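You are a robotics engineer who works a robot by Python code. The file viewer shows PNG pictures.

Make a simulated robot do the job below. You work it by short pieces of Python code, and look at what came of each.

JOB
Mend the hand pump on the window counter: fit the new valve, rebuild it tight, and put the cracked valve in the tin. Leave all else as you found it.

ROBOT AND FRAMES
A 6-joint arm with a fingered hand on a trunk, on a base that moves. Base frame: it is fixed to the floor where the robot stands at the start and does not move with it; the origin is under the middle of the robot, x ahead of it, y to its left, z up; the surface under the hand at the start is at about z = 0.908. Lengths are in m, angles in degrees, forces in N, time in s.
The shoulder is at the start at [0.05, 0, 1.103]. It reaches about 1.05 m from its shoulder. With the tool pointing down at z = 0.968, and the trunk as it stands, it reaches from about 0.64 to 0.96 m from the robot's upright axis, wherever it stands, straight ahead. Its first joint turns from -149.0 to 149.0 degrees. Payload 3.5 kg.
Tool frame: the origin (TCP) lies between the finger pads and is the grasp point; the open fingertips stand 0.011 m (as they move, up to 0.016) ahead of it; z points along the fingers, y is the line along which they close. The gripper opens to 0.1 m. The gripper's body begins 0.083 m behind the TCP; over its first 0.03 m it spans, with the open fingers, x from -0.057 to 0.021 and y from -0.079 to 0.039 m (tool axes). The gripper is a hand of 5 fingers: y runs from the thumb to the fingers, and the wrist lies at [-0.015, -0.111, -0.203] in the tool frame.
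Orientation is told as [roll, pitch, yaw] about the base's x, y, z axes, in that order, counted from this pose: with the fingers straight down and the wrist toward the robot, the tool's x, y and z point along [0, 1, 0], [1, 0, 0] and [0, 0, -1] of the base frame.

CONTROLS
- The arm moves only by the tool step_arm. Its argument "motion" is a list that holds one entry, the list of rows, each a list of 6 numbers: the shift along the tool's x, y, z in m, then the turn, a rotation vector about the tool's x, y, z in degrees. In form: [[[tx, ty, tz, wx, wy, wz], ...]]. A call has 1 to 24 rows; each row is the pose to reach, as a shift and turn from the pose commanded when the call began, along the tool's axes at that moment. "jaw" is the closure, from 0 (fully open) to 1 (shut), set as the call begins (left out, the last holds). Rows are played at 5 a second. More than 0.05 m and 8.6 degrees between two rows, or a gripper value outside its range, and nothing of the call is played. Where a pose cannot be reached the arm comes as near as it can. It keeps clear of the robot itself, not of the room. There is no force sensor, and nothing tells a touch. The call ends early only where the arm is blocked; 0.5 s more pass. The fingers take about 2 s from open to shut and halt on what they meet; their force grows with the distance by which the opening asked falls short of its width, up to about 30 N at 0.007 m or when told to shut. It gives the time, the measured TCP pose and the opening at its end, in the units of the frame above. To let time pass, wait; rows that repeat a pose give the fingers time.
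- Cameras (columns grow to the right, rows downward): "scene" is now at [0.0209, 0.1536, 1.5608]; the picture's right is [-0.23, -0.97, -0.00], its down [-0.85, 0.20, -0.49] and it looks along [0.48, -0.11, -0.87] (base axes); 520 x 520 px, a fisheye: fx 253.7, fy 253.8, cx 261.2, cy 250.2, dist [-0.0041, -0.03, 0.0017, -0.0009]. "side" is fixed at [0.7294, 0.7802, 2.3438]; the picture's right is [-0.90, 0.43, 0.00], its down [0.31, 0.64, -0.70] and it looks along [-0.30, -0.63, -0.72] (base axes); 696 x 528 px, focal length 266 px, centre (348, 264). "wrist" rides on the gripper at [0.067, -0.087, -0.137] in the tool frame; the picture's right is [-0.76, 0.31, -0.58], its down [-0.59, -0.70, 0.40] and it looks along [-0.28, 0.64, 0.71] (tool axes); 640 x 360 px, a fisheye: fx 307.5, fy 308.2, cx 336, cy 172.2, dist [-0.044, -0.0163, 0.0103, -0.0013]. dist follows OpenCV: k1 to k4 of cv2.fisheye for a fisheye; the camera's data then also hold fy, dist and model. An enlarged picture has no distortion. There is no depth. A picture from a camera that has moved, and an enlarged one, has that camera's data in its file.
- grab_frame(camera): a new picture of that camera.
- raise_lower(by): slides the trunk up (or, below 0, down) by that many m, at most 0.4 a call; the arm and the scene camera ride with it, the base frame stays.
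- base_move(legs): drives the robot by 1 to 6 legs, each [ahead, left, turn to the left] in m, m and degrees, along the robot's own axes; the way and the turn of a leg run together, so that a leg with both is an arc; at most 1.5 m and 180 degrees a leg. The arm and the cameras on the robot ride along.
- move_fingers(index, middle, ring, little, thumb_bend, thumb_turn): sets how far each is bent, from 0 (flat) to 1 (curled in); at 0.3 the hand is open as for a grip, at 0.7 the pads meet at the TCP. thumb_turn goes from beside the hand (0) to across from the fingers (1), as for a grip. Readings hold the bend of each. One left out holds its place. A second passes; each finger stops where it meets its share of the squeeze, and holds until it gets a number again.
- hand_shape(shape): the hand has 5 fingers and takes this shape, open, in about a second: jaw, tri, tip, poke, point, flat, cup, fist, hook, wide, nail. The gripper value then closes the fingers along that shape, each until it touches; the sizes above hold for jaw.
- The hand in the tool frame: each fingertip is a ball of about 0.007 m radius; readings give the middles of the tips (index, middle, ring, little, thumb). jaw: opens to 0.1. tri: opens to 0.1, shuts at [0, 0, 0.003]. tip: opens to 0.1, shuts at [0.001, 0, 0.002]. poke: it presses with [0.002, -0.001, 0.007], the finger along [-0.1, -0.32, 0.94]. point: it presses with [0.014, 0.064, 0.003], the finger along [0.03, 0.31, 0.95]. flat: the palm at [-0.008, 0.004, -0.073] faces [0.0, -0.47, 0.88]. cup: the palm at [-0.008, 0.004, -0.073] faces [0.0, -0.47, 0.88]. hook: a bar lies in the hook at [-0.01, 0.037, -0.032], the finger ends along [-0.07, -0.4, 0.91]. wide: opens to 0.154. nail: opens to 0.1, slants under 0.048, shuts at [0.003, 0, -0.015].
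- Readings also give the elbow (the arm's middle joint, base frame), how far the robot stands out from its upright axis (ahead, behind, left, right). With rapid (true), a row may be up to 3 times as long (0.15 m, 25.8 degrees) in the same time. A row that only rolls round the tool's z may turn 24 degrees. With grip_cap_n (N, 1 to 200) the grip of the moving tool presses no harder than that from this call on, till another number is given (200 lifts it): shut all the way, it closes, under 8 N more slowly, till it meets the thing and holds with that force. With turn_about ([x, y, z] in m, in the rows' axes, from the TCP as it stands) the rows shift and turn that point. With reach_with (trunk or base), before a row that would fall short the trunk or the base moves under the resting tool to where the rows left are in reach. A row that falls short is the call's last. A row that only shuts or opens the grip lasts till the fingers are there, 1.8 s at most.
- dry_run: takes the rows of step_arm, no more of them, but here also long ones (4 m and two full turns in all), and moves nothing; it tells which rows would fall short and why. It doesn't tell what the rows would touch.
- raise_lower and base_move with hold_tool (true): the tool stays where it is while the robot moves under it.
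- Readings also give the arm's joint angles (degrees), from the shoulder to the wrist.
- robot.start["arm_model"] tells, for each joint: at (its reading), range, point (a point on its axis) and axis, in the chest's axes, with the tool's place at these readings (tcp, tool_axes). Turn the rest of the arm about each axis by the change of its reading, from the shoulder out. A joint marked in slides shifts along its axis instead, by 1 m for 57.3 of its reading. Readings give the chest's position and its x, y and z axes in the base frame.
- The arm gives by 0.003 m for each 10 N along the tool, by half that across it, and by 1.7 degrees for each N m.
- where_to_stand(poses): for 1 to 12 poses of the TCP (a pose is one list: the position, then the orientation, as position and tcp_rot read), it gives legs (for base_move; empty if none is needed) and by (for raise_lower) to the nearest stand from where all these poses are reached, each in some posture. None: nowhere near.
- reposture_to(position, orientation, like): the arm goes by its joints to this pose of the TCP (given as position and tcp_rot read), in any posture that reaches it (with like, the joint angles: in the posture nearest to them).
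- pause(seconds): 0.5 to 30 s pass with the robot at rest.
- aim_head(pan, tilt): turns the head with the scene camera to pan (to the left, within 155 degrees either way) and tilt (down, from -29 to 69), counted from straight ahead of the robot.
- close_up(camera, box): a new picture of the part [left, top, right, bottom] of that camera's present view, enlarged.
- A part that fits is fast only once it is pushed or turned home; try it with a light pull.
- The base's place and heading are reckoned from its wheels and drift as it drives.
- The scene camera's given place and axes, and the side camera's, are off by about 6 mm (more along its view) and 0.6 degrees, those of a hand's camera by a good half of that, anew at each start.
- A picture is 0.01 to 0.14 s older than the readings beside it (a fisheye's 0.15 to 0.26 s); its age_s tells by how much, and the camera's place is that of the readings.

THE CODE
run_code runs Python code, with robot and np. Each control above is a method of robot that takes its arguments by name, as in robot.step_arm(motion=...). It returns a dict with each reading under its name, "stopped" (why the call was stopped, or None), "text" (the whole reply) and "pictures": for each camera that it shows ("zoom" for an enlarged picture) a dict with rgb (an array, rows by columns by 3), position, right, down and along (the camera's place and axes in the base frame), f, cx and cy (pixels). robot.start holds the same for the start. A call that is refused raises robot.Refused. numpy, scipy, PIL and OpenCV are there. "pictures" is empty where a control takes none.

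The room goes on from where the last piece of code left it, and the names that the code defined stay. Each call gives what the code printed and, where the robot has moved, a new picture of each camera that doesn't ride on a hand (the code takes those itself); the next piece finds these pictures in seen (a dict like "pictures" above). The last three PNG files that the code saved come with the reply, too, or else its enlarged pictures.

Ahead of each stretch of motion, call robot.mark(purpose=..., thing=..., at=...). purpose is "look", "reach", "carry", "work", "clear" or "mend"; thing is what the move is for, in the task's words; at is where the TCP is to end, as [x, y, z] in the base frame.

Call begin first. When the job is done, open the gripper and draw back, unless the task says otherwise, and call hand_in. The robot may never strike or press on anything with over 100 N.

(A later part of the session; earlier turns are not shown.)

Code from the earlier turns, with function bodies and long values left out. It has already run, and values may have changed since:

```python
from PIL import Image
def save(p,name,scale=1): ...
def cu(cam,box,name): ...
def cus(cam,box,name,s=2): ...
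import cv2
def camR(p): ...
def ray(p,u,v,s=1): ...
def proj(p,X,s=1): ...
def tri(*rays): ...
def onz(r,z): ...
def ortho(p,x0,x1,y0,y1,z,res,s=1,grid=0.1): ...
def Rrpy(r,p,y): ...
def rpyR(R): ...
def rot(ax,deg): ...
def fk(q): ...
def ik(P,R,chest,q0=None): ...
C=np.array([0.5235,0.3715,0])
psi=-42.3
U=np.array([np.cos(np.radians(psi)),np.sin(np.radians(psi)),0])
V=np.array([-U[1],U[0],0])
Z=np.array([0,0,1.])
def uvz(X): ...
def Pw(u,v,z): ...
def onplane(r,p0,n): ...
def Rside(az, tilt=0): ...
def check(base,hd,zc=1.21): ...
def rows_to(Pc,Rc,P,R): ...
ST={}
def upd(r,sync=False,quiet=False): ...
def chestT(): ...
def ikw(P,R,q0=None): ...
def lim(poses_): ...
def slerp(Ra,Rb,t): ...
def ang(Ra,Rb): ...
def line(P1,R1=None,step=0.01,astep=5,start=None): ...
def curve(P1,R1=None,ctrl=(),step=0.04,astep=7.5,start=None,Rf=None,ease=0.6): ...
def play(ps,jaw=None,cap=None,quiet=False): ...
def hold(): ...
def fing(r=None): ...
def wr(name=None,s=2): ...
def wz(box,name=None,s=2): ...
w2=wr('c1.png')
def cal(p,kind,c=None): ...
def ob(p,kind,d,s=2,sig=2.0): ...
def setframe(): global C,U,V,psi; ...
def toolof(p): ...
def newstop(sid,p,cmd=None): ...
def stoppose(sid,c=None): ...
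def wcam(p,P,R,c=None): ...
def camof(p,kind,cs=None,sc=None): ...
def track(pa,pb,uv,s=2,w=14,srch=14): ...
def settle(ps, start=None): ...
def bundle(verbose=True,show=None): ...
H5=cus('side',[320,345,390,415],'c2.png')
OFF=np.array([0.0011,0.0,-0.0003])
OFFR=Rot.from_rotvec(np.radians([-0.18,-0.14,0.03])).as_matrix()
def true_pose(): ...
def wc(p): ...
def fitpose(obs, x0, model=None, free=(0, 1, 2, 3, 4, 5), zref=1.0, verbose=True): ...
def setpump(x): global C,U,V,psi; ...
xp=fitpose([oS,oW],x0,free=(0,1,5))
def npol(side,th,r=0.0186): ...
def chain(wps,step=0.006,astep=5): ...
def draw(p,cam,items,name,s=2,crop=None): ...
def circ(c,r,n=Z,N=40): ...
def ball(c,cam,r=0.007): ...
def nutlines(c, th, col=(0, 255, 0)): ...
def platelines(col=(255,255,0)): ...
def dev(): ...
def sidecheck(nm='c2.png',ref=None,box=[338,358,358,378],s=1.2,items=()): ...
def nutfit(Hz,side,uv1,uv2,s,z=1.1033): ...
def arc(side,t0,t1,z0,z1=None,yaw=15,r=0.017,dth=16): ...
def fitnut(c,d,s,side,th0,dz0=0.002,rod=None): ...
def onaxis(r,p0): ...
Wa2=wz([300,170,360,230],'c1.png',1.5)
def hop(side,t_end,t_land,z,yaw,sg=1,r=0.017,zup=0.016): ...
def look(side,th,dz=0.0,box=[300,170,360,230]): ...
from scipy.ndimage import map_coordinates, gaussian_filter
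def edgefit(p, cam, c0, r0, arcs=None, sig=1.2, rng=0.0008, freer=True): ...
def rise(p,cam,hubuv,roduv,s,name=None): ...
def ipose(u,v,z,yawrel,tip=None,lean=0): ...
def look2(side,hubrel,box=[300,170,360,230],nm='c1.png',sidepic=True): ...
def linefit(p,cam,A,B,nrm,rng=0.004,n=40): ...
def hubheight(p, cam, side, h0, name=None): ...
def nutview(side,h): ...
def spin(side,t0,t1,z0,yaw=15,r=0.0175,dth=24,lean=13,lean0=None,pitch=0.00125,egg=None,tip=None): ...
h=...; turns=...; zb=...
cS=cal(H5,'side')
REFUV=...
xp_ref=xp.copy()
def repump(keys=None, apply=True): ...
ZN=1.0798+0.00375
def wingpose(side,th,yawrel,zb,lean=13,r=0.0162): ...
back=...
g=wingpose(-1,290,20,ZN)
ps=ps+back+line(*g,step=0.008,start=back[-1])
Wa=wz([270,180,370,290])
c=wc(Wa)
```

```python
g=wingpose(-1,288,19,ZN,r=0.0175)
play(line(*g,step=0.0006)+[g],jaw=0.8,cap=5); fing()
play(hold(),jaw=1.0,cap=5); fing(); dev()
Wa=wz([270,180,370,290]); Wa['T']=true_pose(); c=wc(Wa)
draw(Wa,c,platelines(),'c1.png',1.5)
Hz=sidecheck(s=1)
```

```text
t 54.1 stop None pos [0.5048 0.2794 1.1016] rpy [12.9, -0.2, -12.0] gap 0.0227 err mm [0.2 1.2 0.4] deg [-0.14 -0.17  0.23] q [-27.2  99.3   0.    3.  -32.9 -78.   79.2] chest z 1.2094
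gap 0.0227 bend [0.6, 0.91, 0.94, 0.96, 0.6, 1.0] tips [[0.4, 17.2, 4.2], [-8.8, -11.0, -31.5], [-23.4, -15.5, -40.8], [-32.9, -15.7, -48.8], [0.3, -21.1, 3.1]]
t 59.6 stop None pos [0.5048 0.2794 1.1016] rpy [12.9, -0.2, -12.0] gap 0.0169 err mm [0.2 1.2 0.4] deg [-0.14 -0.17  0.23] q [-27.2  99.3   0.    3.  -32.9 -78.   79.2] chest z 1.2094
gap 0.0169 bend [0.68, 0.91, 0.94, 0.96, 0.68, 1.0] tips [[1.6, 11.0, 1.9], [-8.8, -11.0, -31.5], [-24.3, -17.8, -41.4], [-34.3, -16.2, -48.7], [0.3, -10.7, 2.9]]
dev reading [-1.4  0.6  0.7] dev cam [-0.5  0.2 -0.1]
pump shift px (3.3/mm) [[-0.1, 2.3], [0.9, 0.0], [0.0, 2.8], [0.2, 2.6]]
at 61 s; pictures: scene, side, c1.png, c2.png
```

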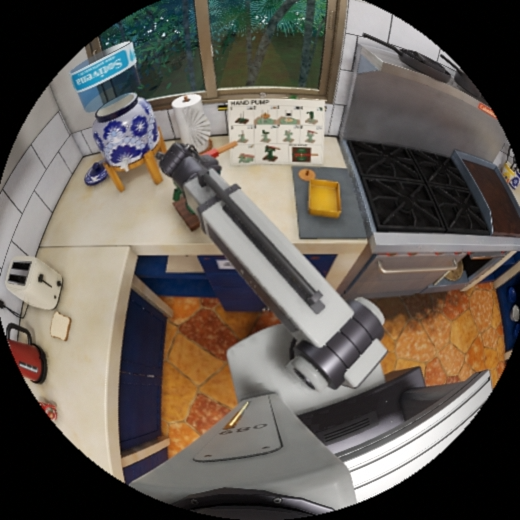

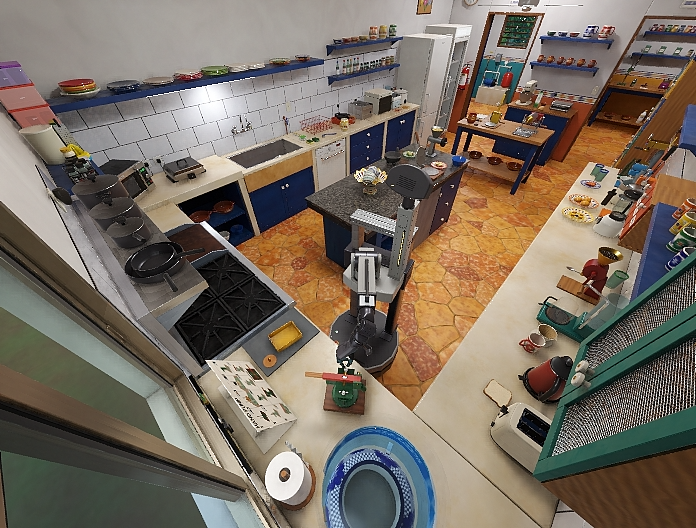

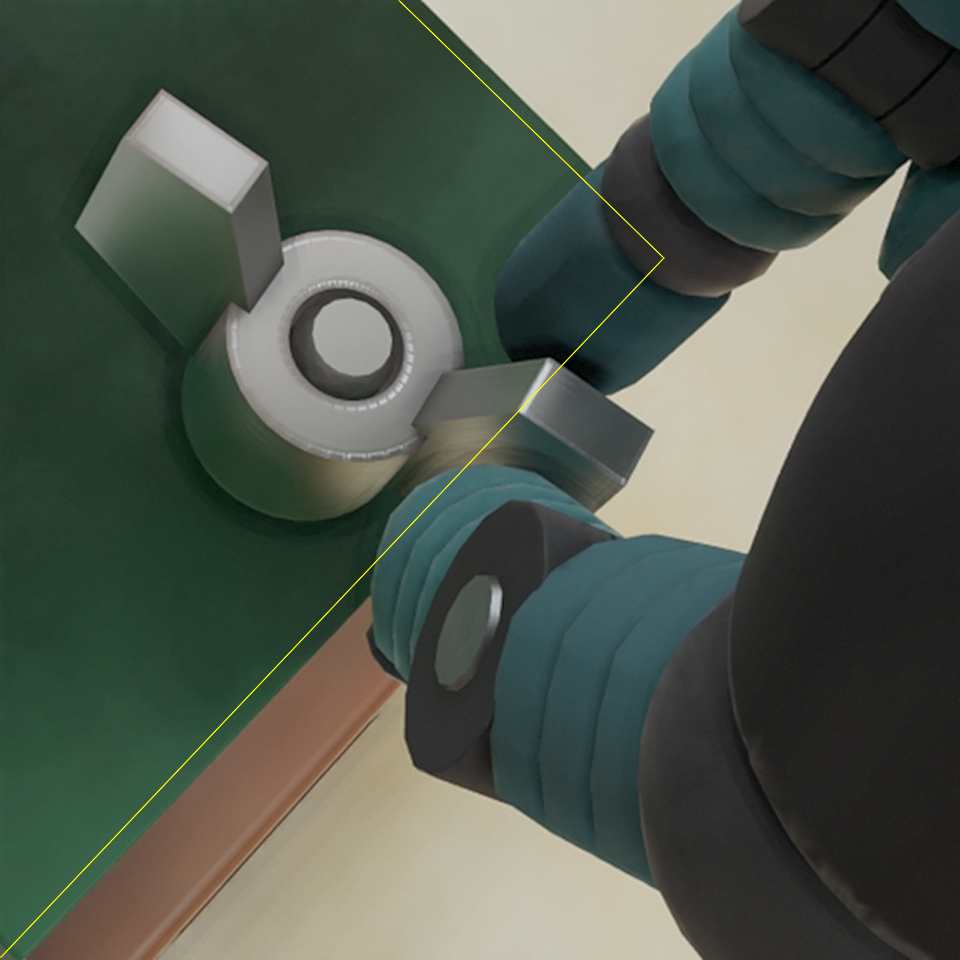

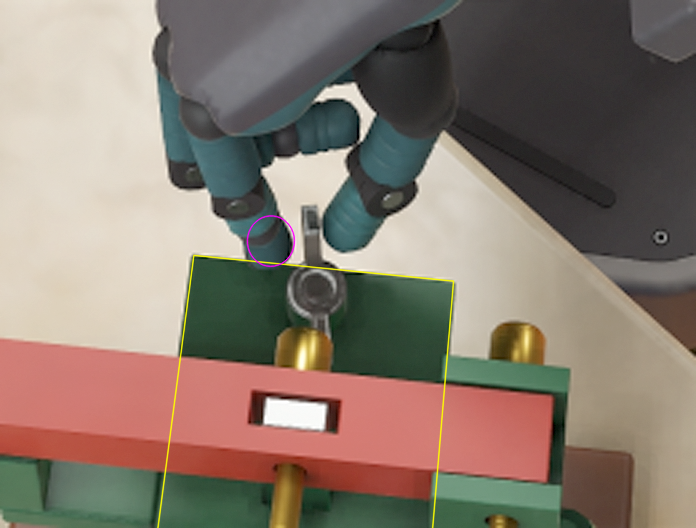

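```python
play(hold(),jaw=1.0,cap=10); fing(); dev()
Wa=wz([270,180,370,290]); Wa['T']=true_pose(); c=wc(Wa)
draw(Wa,c,platelines(),'c1.png',1.5)
Hz=sidecheck(s=1)
```

```text
t 64.1 stop None pos [0.5048 0.2794 1.1016] rpy [12.9, -0.2, -12.0] gap 0.0157 err mm [0.2 1.2 0.4] deg [-0.14 -0.17  0.23] q [-27.2  99.3   0.    3.  -32.9 -78.   79.2] chest z 1.2094
gap 0.0157 bend [0.66, 0.91, 0.94, 0.96, 0.68, 1.0] tips [[1.5, 12.9, 2.8], [-8.8, -11.0, -31.5], [-24.3, -17.8, -41.4], [-34.3, -16.2, -48.7], [0.3, -10.7, 2.9]]
dev reading [-1.4  0.6  0.7] dev cam [-0.5  0.2 -0.1]
pump shift px (3.3/mm) [[-0.1, 2.2], [1.0, 0.0], [0.0, 2.9], [0.2, 2.5]]
at 66 s; pictures: scene, side, c1.png, c2.png
```

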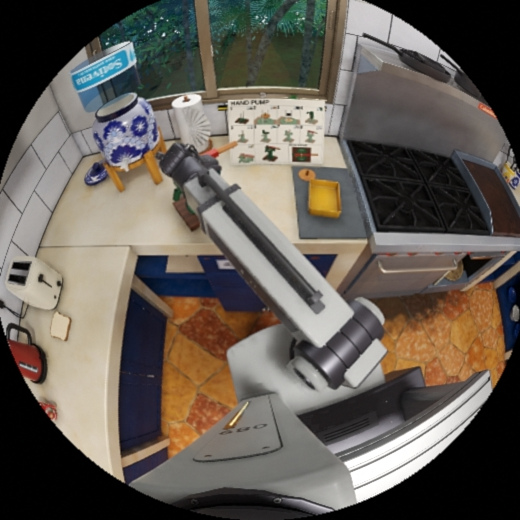

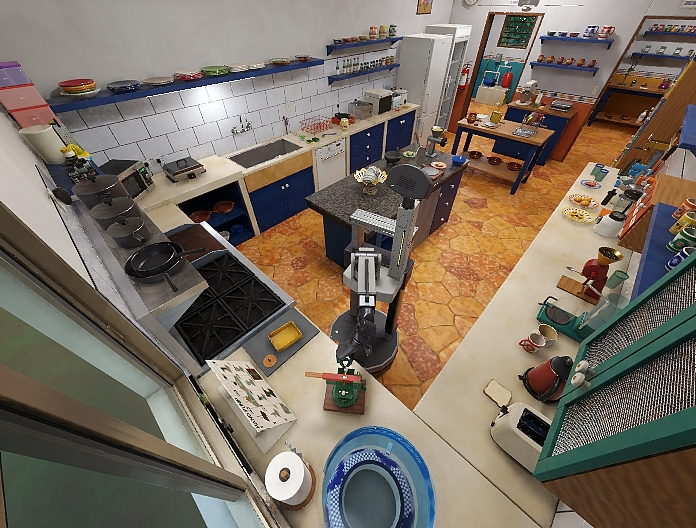

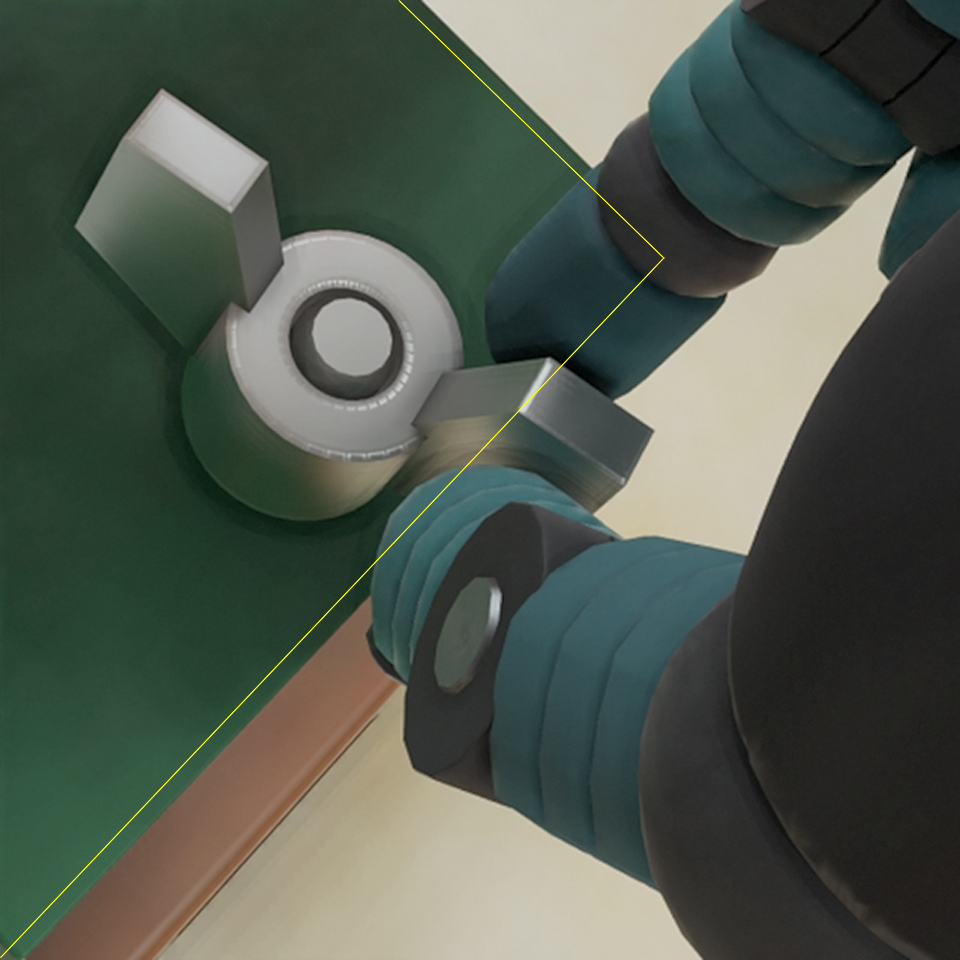

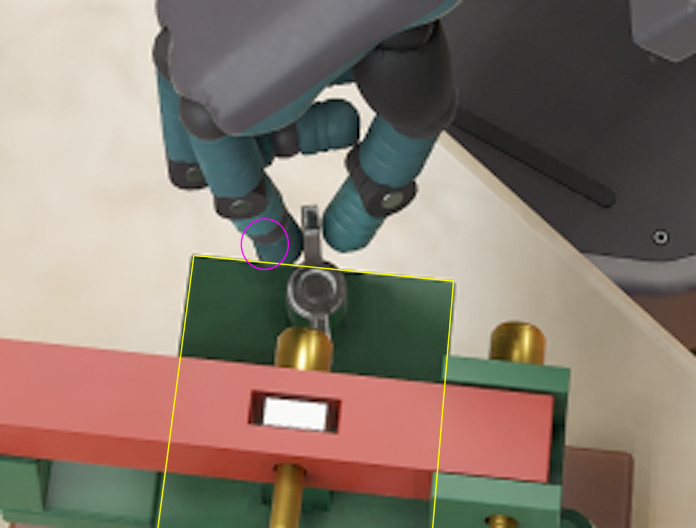

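```python
ims=[]
for i in range(4):
    r=upd(robot.pause(seconds=0.5),quiet=True); print(r['clock'],end=' '); fing()
    a=wz([300,205,360,265]); b=robot.close_up(camera='side',box=[338,358,358,378])['pictures']['zoom']
    ims.append(np.vstack([cv2.resize(np.asarray(a['rgb']).astype(np.uint8),(320,320),interpolation=cv2.INTER_AREA),cv2.resize(np.asarray(b['rgb']).astype(np.uint8)[150:310,235:395],(320,320),interpolation=cv2.INTER_CUBIC)]))
Image.fromarray((255*(np.hstack(ims)/255.)**0.7).astype(np.uint8)).save('c1.png')
```

```text
68.2 gap 0.0169 bend [0.68, 0.91, 0.94, 0.96, 0.67, 1.0] tips [[1.4, 11.0, 2.0], [-9.0, -11.4, -32.2], [-24.3, -17.8, -41.4], [-32.8, -15.0, -49.0], [0.3, -10.7, 2.9]]
69.3 gap 0.0172 bend [0.67, 0.91, 0.94, 0.96, 0.67, 1.0] tips [[1.2, 12.7, 3.1], [-9.0, -11.4, -32.2], [-24.3, -17.8, -41.4], [-32.8, -15.0, -49.0], [0.3, -10.7, 2.9]]
70.3 gap 0.0115 bend [0.64, 0.91, 0.94, 0.96, 0.67, 1.0] tips [[1.4, 13.8, 3.2], [-9.0, -11.4, -32.2], [-24.3, -17.8, -41.4], [-32.8, -15.0, -49.0], [0.3, -10.7, 2.9]]
71.4 gap 0.0176 bend [0.67, 0.91, 0.94, 0.96, 0.67, 1.0] tips [[1.4, 11.8, 2.6], [-9.0, -11.4, -32.2], [-24.3, -17.8, -41.4], [-32.8, -15.0, -49.0], [0.3, -10.7, 2.9]]
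at 72 s; pictures: scene, side, c1.png
```

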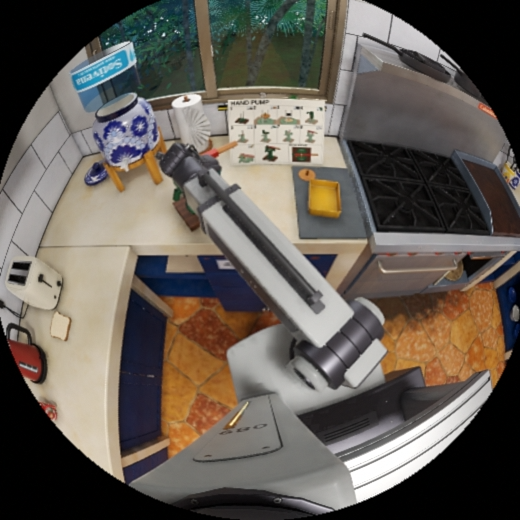

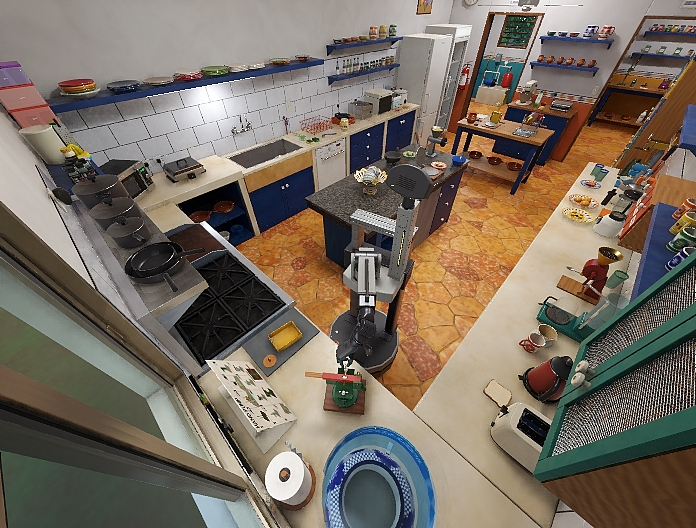

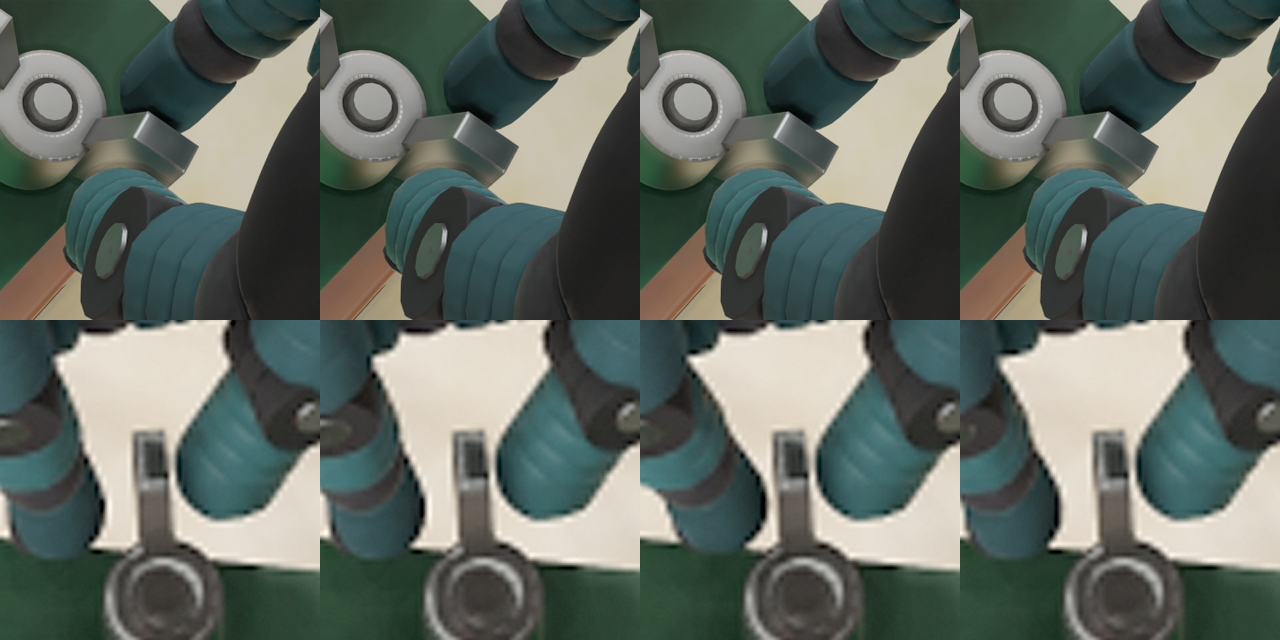

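```python
def strip(n=3,wbox=[300,205,360,265],sbox=[338,358,358,378],crop=(150,235),name='c1.png',dt=0.5):
    ims=[]
    for i in range(n):
        if i: r=upd(robot.pause(seconds=dt),quiet=True); print(r['clock'],end=' '); fing()
        a=wz(wbox); b=robot.close_up(camera='side',box=sbox)['pictures']['zoom']
        ims.append(np.vstack([cv2.resize(np.asarray(a['rgb']).astype(np.uint8),(320,320),interpolation=cv2.INTER_AREA),cv2.resize(np.asarray(b['rgb']).astype(np.uint8)[crop[0]:crop[0]+160,crop[1]:crop[1]+160],(320,320),interpolation=cv2.INTER_CUBIC)]))
    Image.fromarray((255*(np.hstack(ims)/255.)**0.7).astype(np.uint8)).save(name)
play(hold(),jaw=0.985,cap=200); fing(); dev()
strip(3)
```

```text
t 79.4 stop None pos [0.5048 0.2791 1.1016] rpy [12.9, -0.2, -12.0] gap 0.0129 err mm [0.2 0.9 0.4] deg [-0.14 -0.17  0.23] q [-27.2  99.3   0.    3.  -32.9 -78.   79.2] chest z 1.2094
gap 0.0129 bend [0.62, 0.91, 0.94, 0.96, 0.67, 1.0] tips [[-0.7, 16.1, 2.3], [-9.0, -11.4, -32.2], [-24.3, -17.8, -41.4], [-32.8, -15.0, -49.0], [0.3, -10.7, 2.9]]
dev reading [-1.3  0.3  0.7] dev cam [-0.4 -0.  -0. ]
80.6 gap 0.0166 bend [0.68, 0.91, 0.94, 0.96, 0.67, 1.0] tips [[1.0, 10.4, 3.1], [-9.0, -11.4, -32.2], [-24.3, -17.8, -41.4], [-32.8, -15.0, -49.0], [0.3, -10.7, 2.9]]
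81.7 gap 0.012 bend [0.64, 0.91, 0.94, 0.96, 0.67, 1.0] tips [[0.7, 14.4, 2.7], [-9.0, -11.4, -32.2], [-24.3, -17.8, -41.4], [-32.8, -15.0, -49.0], [0.3, -10.7, 2.9]]
at 82 s; pictures: scene, side, c1.png
```

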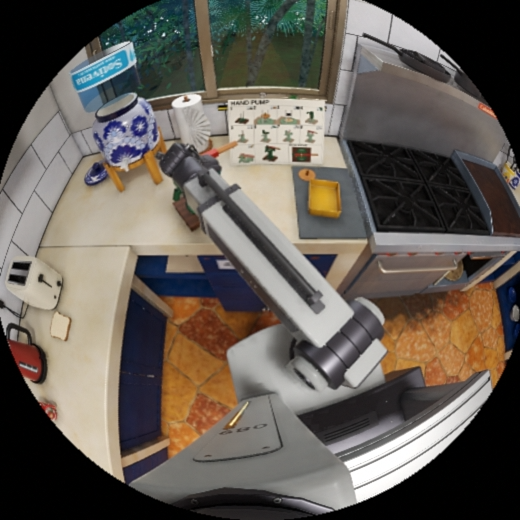

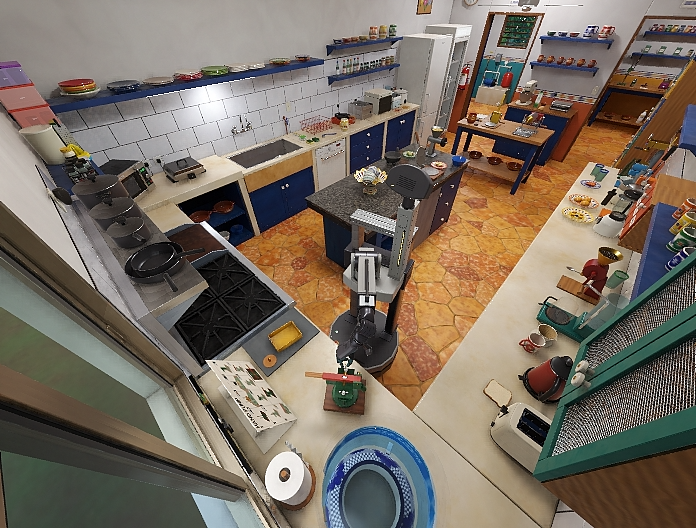

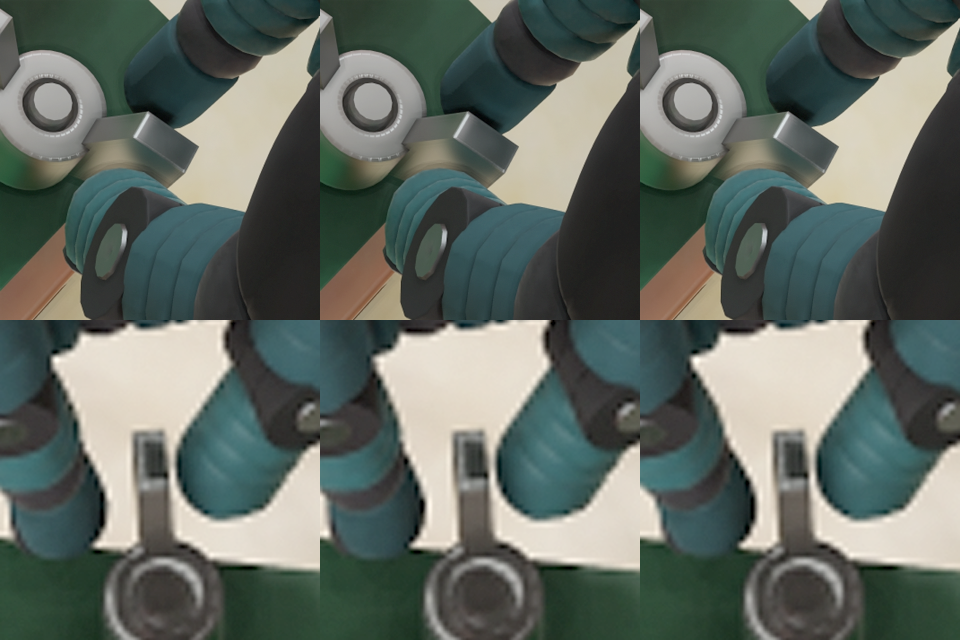

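```python
r=upd(robot.move_fingers(index=0.72,thumb_bend=0.72)); fing(); dev()
strip(3)
```

```text
t 85.4 stop None pos [0.5046 0.2788 1.1017] rpy [12.8, -0.1, -12.1] gap 0.0 err mm [0.  0.6 0.5] deg [-0.22 -0.06  0.13] q [-27.2  99.3   0.    3.  -32.9 -78.1  79.2] chest z 1.2094
gap 0.0 bend [0.69, 0.91, 0.94, 0.96, 0.7, 1.0] tips [[6.1, 7.8, 2.4], [-8.7, -10.9, -32.1], [-24.3, -17.8, -41.4], [-32.8, -15.0, -49.0], [0.6, -5.9, 3.3]]
dev reading [-1.3 -0.   0.8] dev cam [-1.4 -1.5 -0.2]
85.9 gap 0.0 bend [0.69, 0.91, 0.94, 0.96, 0.7, 1.0] tips [[6.1, 7.8, 2.4], [-8.7, -10.9, -32.1], [-24.3, -17.8, -41.4], [-32.8, -15.0, -49.0], [0.6, -5.9, 3.3]]
86.4 gap 0.0 bend [0.69, 0.91, 0.94, 0.96, 0.7, 1.0] tips [[6.1, 7.8, 2.4], [-8.7, -10.9, -32.1], [-24.3, -17.8, -41.4], [-32.8, -15.0, -49.0], [0.6, -5.9, 3.3]]
at 86 s; pictures: scene, side, c1.png
```

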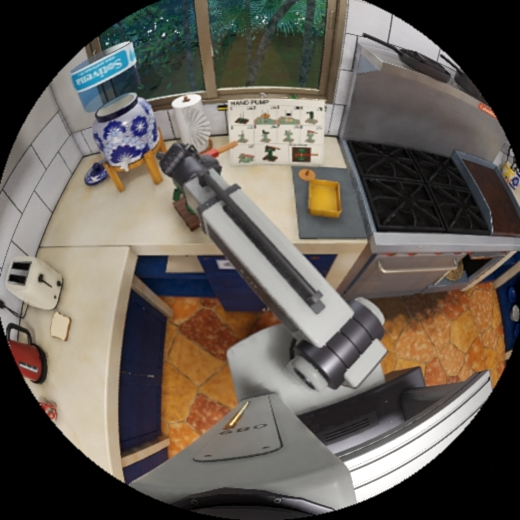

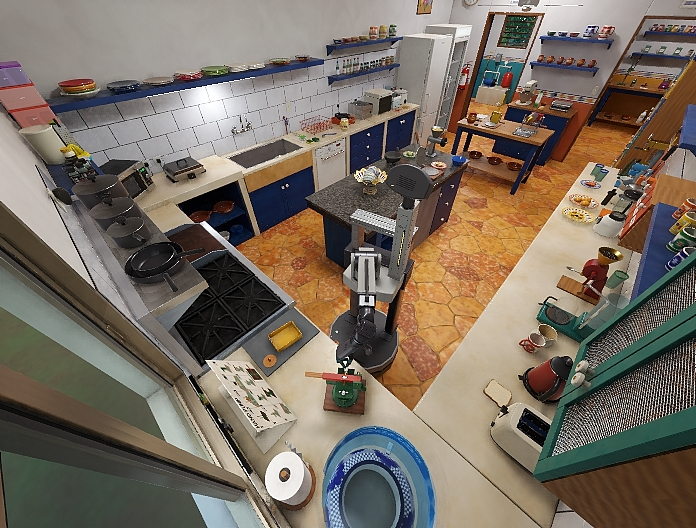

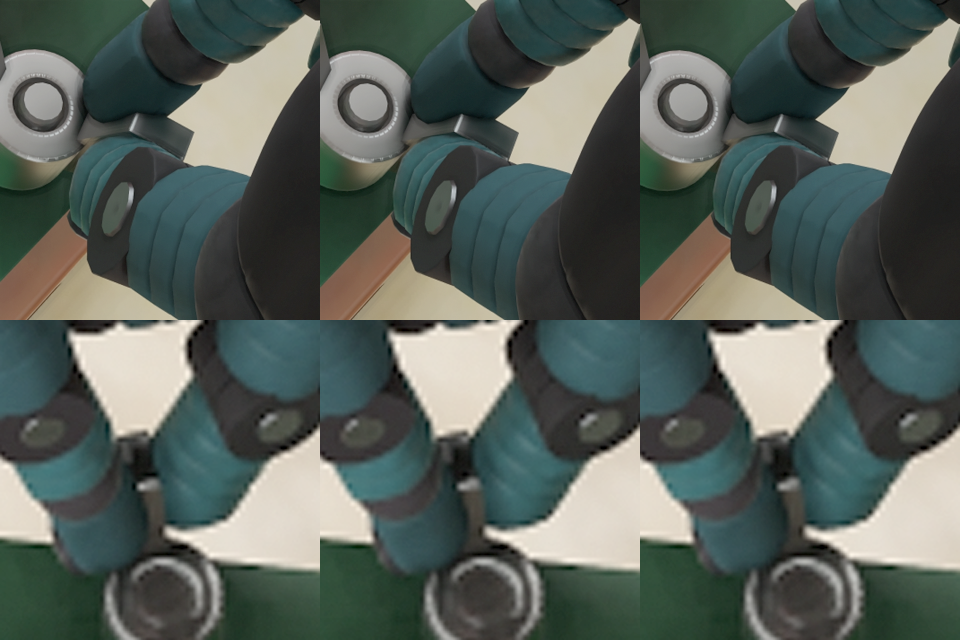

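```python
GN=(ST['P'].copy(),ST['R'].copy()); GN_pump=(C.copy(),psi)
Wg=wz([270,180,370,290]); Wg['T']=true_pose()
robot.mark(purpose='carry',thing='near wing nut',at=[0.66,0.10,0.925])
play(settle(line(ST['P']+0.009*Z,step=0.003))); fing(); dev()
Wa=wz([270,180,370,290]); Wa['T']=true_pose()
Image.fromarray((255*(np.hstack([Wg['rgb'],Wa['rgb']])/255.)**0.7).astype(np.uint8)).save('c1.png')
```

```text
t 88.0 stop None pos [0.5044 0.2788 1.1111] rpy [12.9, -0.2, -12.0] gap 0.0 err mm [-0.2  0.6  0.9] deg [-0.14 -0.17  0.23] q [-27.2 100.3   0.    3.  -32.7 -78.8  78.6] chest z 1.2094
gap 0.0 bend [0.72, 0.91, 0.94, 0.96, 0.71, 1.0] tips [[6.5, 4.2, 1.2], [-8.7, -10.9, -32.1], [-24.3, -17.8, -41.4], [-32.8, -15.0, -49.0], [0.8, -7.3, 3.3]]
dev reading [-1.4 -0.1  1.2] dev cam [-0.2 -0.6  0.4]
at 88 s; pictures: scene, side, c1.png
```

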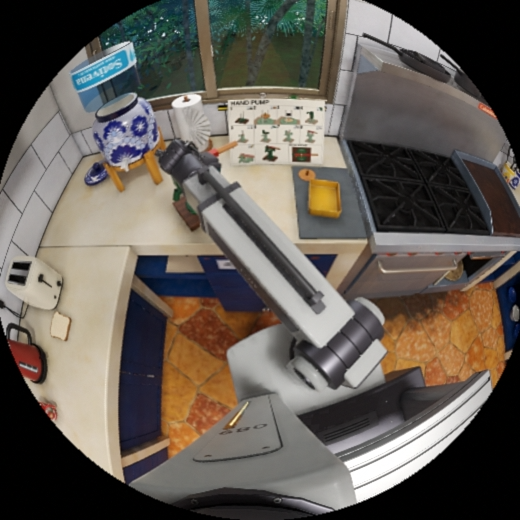

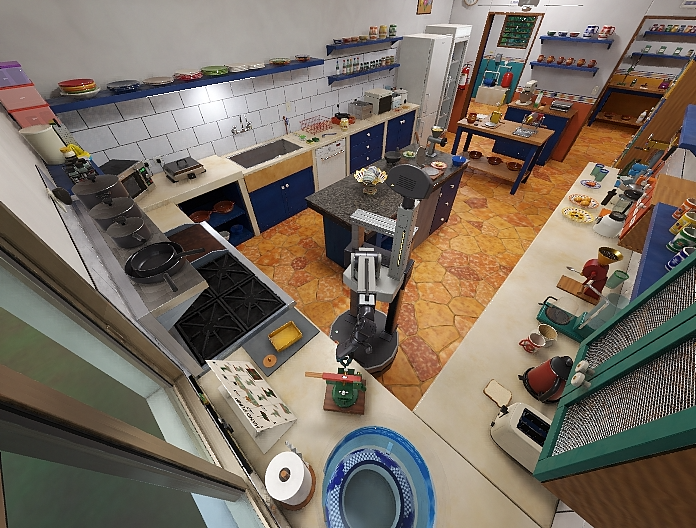

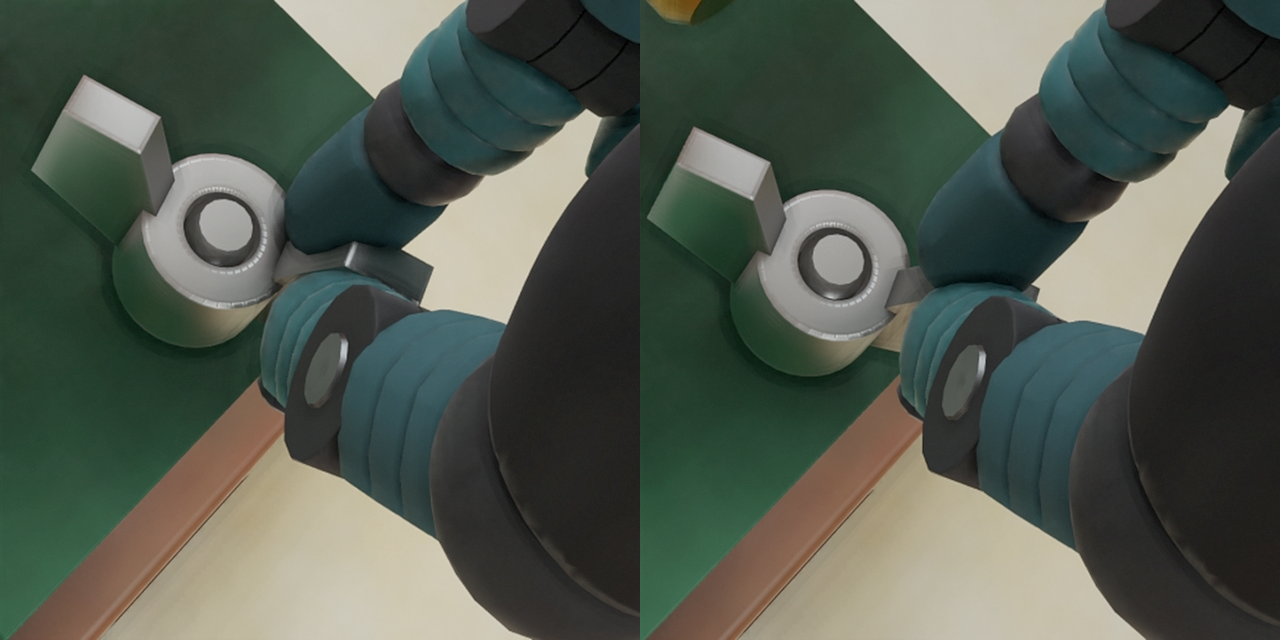

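```python
robot.mark(purpose='mend',thing='near wing nut',at=GN[0].tolist())
r=upd(robot.move_fingers(index=0.6,thumb_bend=0.6,thumb_turn=0.93)); fing()
Wa=wz([270,180,370,290]); Wa['T']=true_pose(); c=wc(Wa)
P,R=true_pose()
draw(Wa,c,nutlines(Pw(0,-0.0516,ZN),psi+105)+platelines()+[(ball(P+R@t,c),(255,0,255)) for t in Wa['tips'][[0,4]]],'c1.png',1.5)
Hz=sidecheck(s=1)
```

```text
t 89.0 stop None pos [0.5052 0.2791 1.1096] rpy [12.9, -0.2, -12.0] gap 0.0266 err mm [ 0.6  0.9 -0.6] deg [-0.14 -0.17  0.23] q [-27.2 100.2   0.    3.  -32.8 -78.8  78.6] chest z 1.2094
gap 0.0266 bend [0.6, 0.91, 0.94, 0.96, 0.59, 0.96] tips [[6.4, 20.1, 3.5], [-9.3, -13.0, -31.8], [-24.3, -17.8, -41.4], [-32.8, -15.0, -49.0], [8.3, -21.9, 3.0]]
pump shift px (3.3/mm) [[-0.1, 2.3], [0.9, 0.0], [0.2, 2.8], [0.2, 2.6]]
at 89 s; pictures: scene, side, c1.png, c2.png
```

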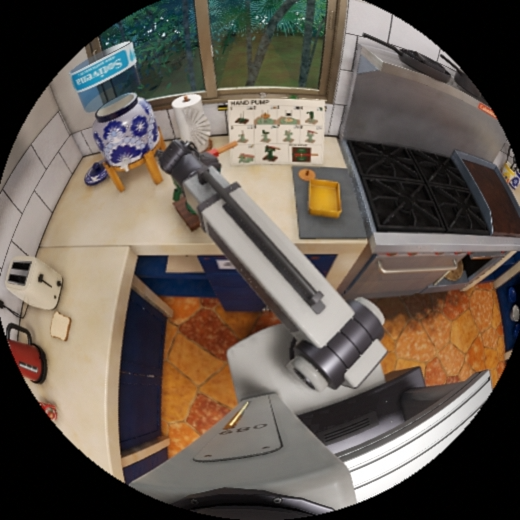

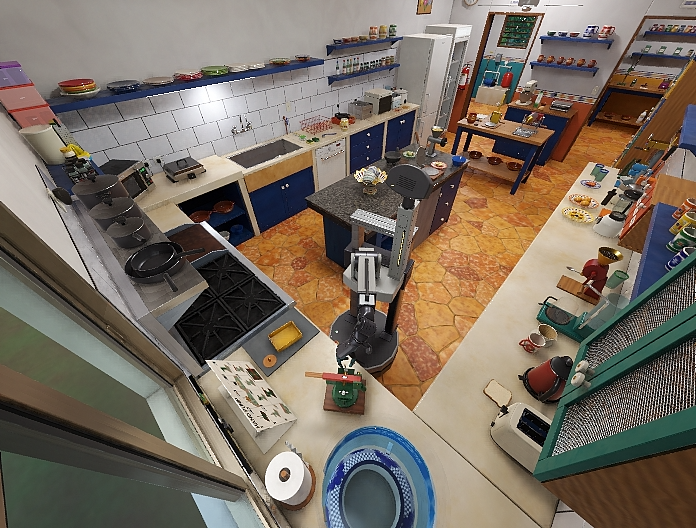

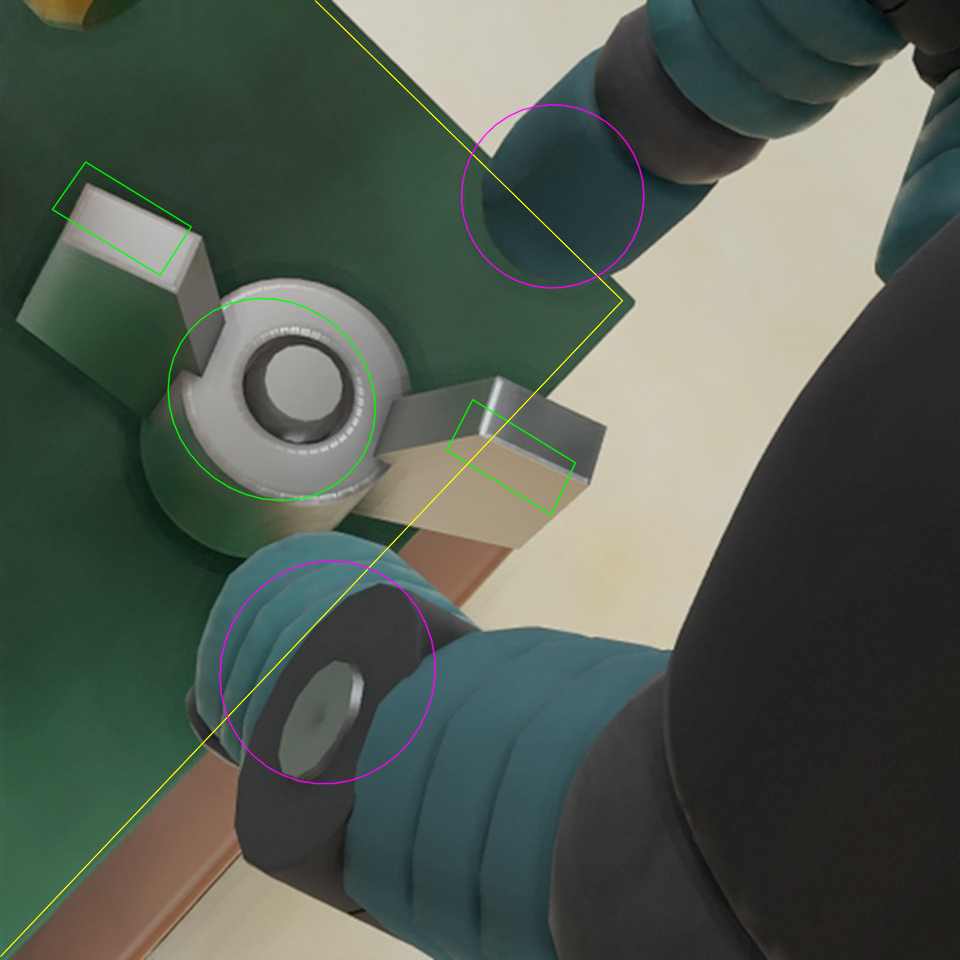

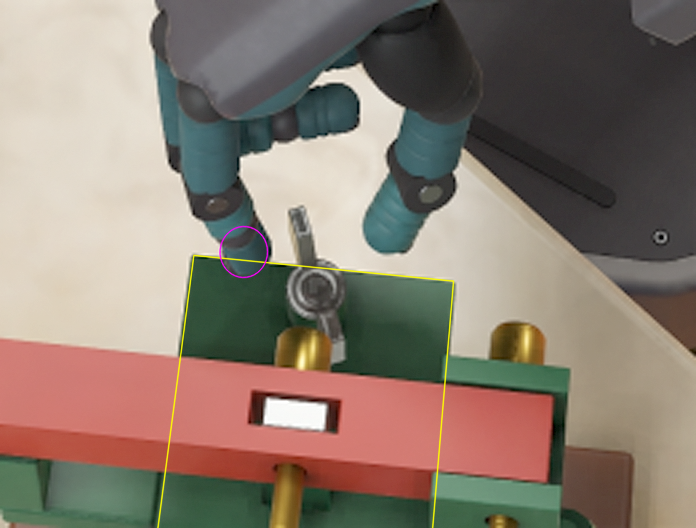

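```python
PINCH=np.array([0.0063,0.0,0.0028])
def wingpose(side,th,yawrel,zb,lean=13,r=0.0165,h=0.0135):
    R=Rrpy(0,0,psi+yawrel)@rot([0,1,0],lean)
    return (Pw(*npol(side,th,r),zb+h)-OFFR@R@PINCH-OFF,R)
g=wingpose(-1,292,22,ZN,r=0.0172)
play(line(*g,step=0.005))
r=upd(robot.move_fingers(index=0.72,thumb_bend=0.72,thumb_turn=0.945)); fing(); dev()
Wg=wz([255,180,355,290]); Wg['T']=true_pose()
robot.mark(purpose='work',thing='near wing nut',at=wingpose(-1,317,47,ZN+0.003,r=0.0172)[0].tolist())
ps=[wingpose(-1,292+a,22+a,ZN+dz,r=0.0172) for a,dz in ((4,0.001),(9,0.002),(14,0.003),(19,0.003),(23,0.003),(24.5,0.003),(25,0.003))]
play(ps); fing(); dev()
Wa=wz([255,180,355,290]); Wa['T']=true_pose()
Image.fromarray((255*(np.hstack([Wg['rgb'],Wa['rgb']])/255.)**0.7).astype(np.uint8)).save('c1.png')
Hz=sidecheck(s=1)
```

```text
t 90.0 stop None pos [0.5042 0.2738 1.0992] rpy [13.0, -0.2, -9.3] gap 0.0266 err mm [-0.8  1.2  0.5] deg [-0.03 -0.2  -0.07] q [-26.4  99.1   0.    2.4 -31.7 -75.9  76.4] chest z 1.2094
t 91.3 stop None pos [0.5057 0.2746 1.0975] rpy [12.9, -0.2, -9.4] gap 0.0 err mm [ 0.7  2.  -1.2] deg [-0.13 -0.18 -0.17] q [-26.4  99.1   0.    2.4 -31.7 -75.9  76.4] chest z 1.2094
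gap 0.0 bend [0.7, 0.91, 0.94, 0.96, 0.68, 0.98] tips [[5.0, 6.9, 2.4], [-9.3, -13.0, -31.8], [-24.3, -17.8, -41.4], [-32.8, -15.0, -49.0], [7.3, -8.1, 2.2]]
dev reading [-1.4  1.5 -0.9] dev cam [ 0.2  0.5 -0.4]
t 92.9 stop None pos [0.5157 0.2741 1.1003] rpy [12.9, -0.1, 15.6] gap 0.0006 err mm [ 0.4  0.9 -1.4] deg [-0.07 -0.12 -0.17] q [-19.9  99.8   0.    1.4 -15.4 -63.9  45.6] chest z 1.2094
gap 0.0006 bend [0.65, 0.91, 0.94, 0.96, 0.7, 1.0] tips [[9.3, 12.3, 4.1], [-9.3, -13.0, -31.8], [-24.3, -17.8, -41.4], [-32.8, -15.0, -49.0], [4.4, -2.2, 2.0]]
dev reading [-1.1  0.4 -1.1] dev cam [-0.5  0.6 -0.6]
pump shift px (3.3/mm) [[-0.0, 2.1], [0.7, 0.0], [0.2, 2.8], [0.2, 2.6]]
at 93 s; pictures: scene, side, c1.png, c2.png
```

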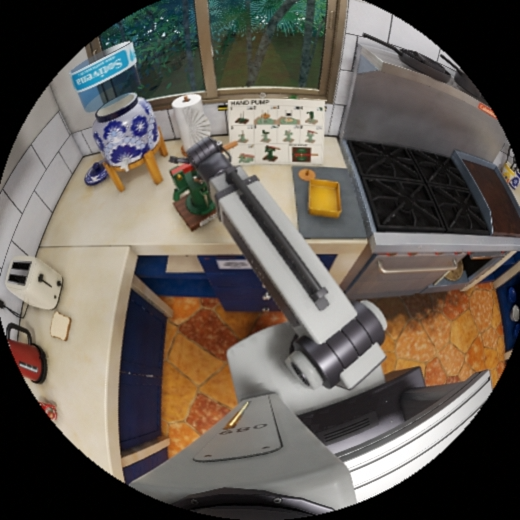

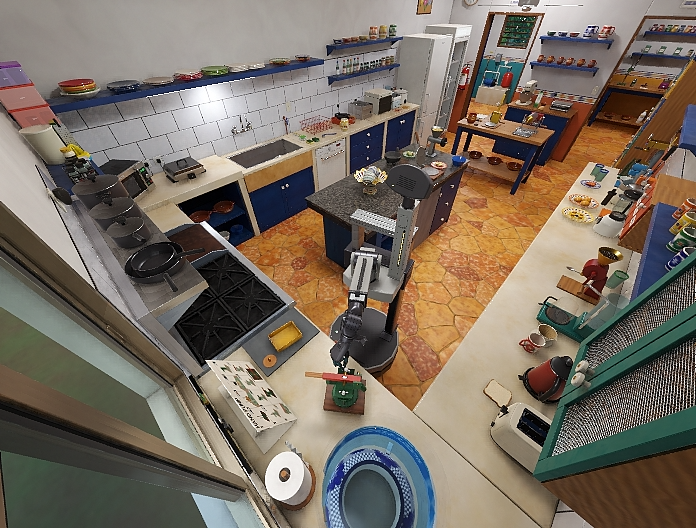

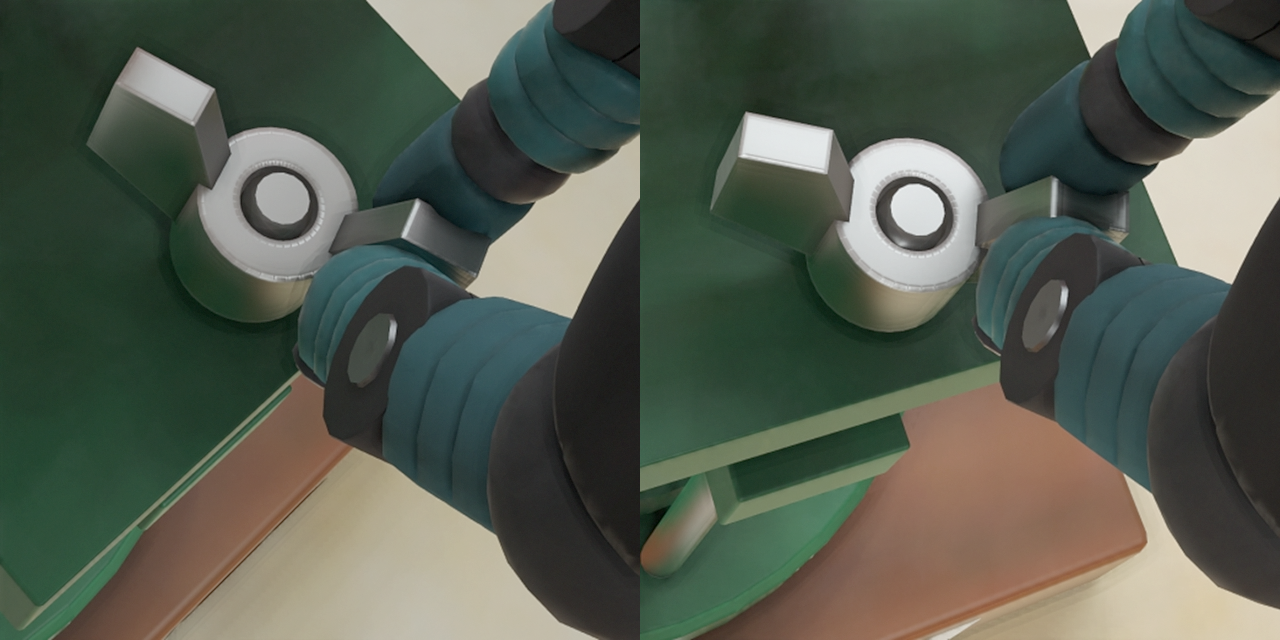

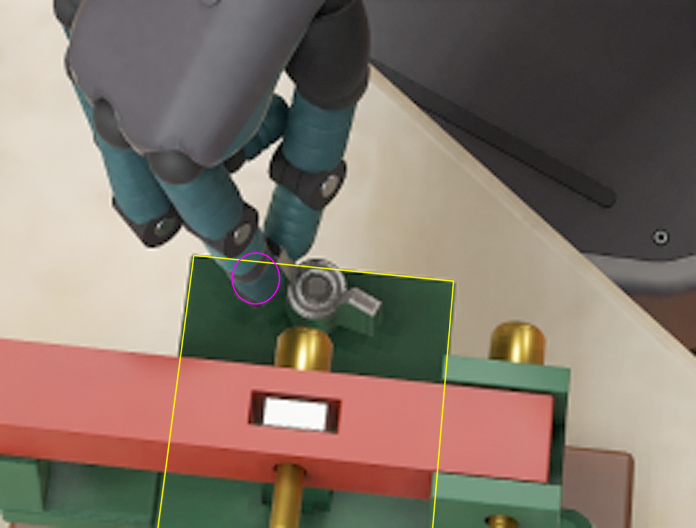

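```python
def rise2(Wa,side,hubrel,nm=None):
    c=wc(Wa); rp=Pw(0,side*0.0516,1.0984); best=None
    G=gaussian_filter(np.asarray(Wa['rgb']).astype(float),(1.5,1.5,0)); gm=np.minimum(np.sqrt((np.gradient(G,axis=0)**2+np.gradient(G,axis=1)**2).sum(2)),6)
    for du in np.arange(-0.003,0.0031,0.0002):
        for dv in np.arange(-0.003,0.0031,0.0002):
            q=rp+du*U+dv*V; uv=proj(c,np.r_[circ(q,0.00296,N=30),circ(q+hubrel*Z,0.009,N=50)])
            s=map_coordinates(gm,[uv[:,1],uv[:,0]],order=1).sum()
            if best is None or s>best[0]: best=(s,q)
    q=best[1]; print('rod seen off by',((uvz(q)-uvz(rp))*1000).round(1),end=' ')
    rise(Wa,c,proj(c,q+hubrel*Z)[0],proj(c,q)[0],1,nm); return q-rp
rise2(Wg,-1,-0.0016); sh=rise2(Wa,-1,-0.0016)
def hubpose(side,yawrel,zb,lean=13,h=0.0062,sh=np.zeros(3)):
    R=Rrpy(0,0,psi+yawrel)@rot([0,1,0],lean)
    return (Pw(0,side*0.0516,zb+h)+sh-OFFR@R@PINCH-OFF,R)
g=hubpose(-1,22,ZN,sh=-0.0007*V)
robot.mark(purpose='mend',thing='near wing nut',at=g[0].tolist())
r=upd(robot.move_fingers(index=0.52,thumb_bend=0.52)); fing()
play(settle(curve(*g,ctrl=[g[0]+0.012*Z],step=0.008,astep=7)))
Wa=wz([275,185,375,310]); Wa['T']=true_pose(); c=wc(Wa); P,R=true_pose()
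rise2(Wa,-1,-0.0016)
draw(Wa,c,[(circ(P+R@PINCH,0.009),(0,255,0))]+platelines()+[(ball(P+R@t,c),(255,0,255)) for t in Wa['tips'][[0,4]]],'c1.png',1.5)
Hz=sidecheck(s=1)
```

```text
rod seen off by [ 1.4 -1.8  0. ] hub rel rod, off-axis (np.float64(-1.2), 0.0) radii 2.96 8.95
rod seen off by [ 2.4 -1.2  0. ] hub rel rod, off-axis (np.float64(-1.05), 0.01) radii 2.99 9.02
t 94.1 stop None pos [0.5161 0.2741 1.1021] rpy [13.0, -0.1, 15.5] gap 0.0513 err mm [0.8 0.9 0.4] deg [ 0.03 -0.1  -0.27] q [-19.8  99.8   0.    1.4 -15.5 -63.9  45.7] chest z 1.2094
gap 0.0513 bend [0.46, 0.91, 0.94, 0.96, 0.51, 0.96] tips [[7.2, 35.2, 5.4], [-9.3, -13.0, -31.8], [-24.3, -17.8, -41.4], [-32.8, -15.0, -49.0], [8.2, -31.7, 3.0]]
t 95.7 stop None pos [0.5072 0.2889 1.0906] rpy [13.0, 0.0, -9.1] gap 0.0523 err mm [-0.2 -0.  -0.8] deg [-0.    0.    0.13] q [-26.9  98.1   0.    3.2 -31.6 -75.2  77. ] chest z 1.2094
rod seen off by [ 1.4 -1.   0. ] hub rel rod, off-axis (np.float64(-1.07), 0.01) radii 2.97 9.03
pump shift px (3.3/mm) [[-0.1, 2.3], [0.9, 0.0], [0.1, 2.8], [0.2, 2.6]]
at 96 s; pictures: scene, side, c1.png, c2.png
```

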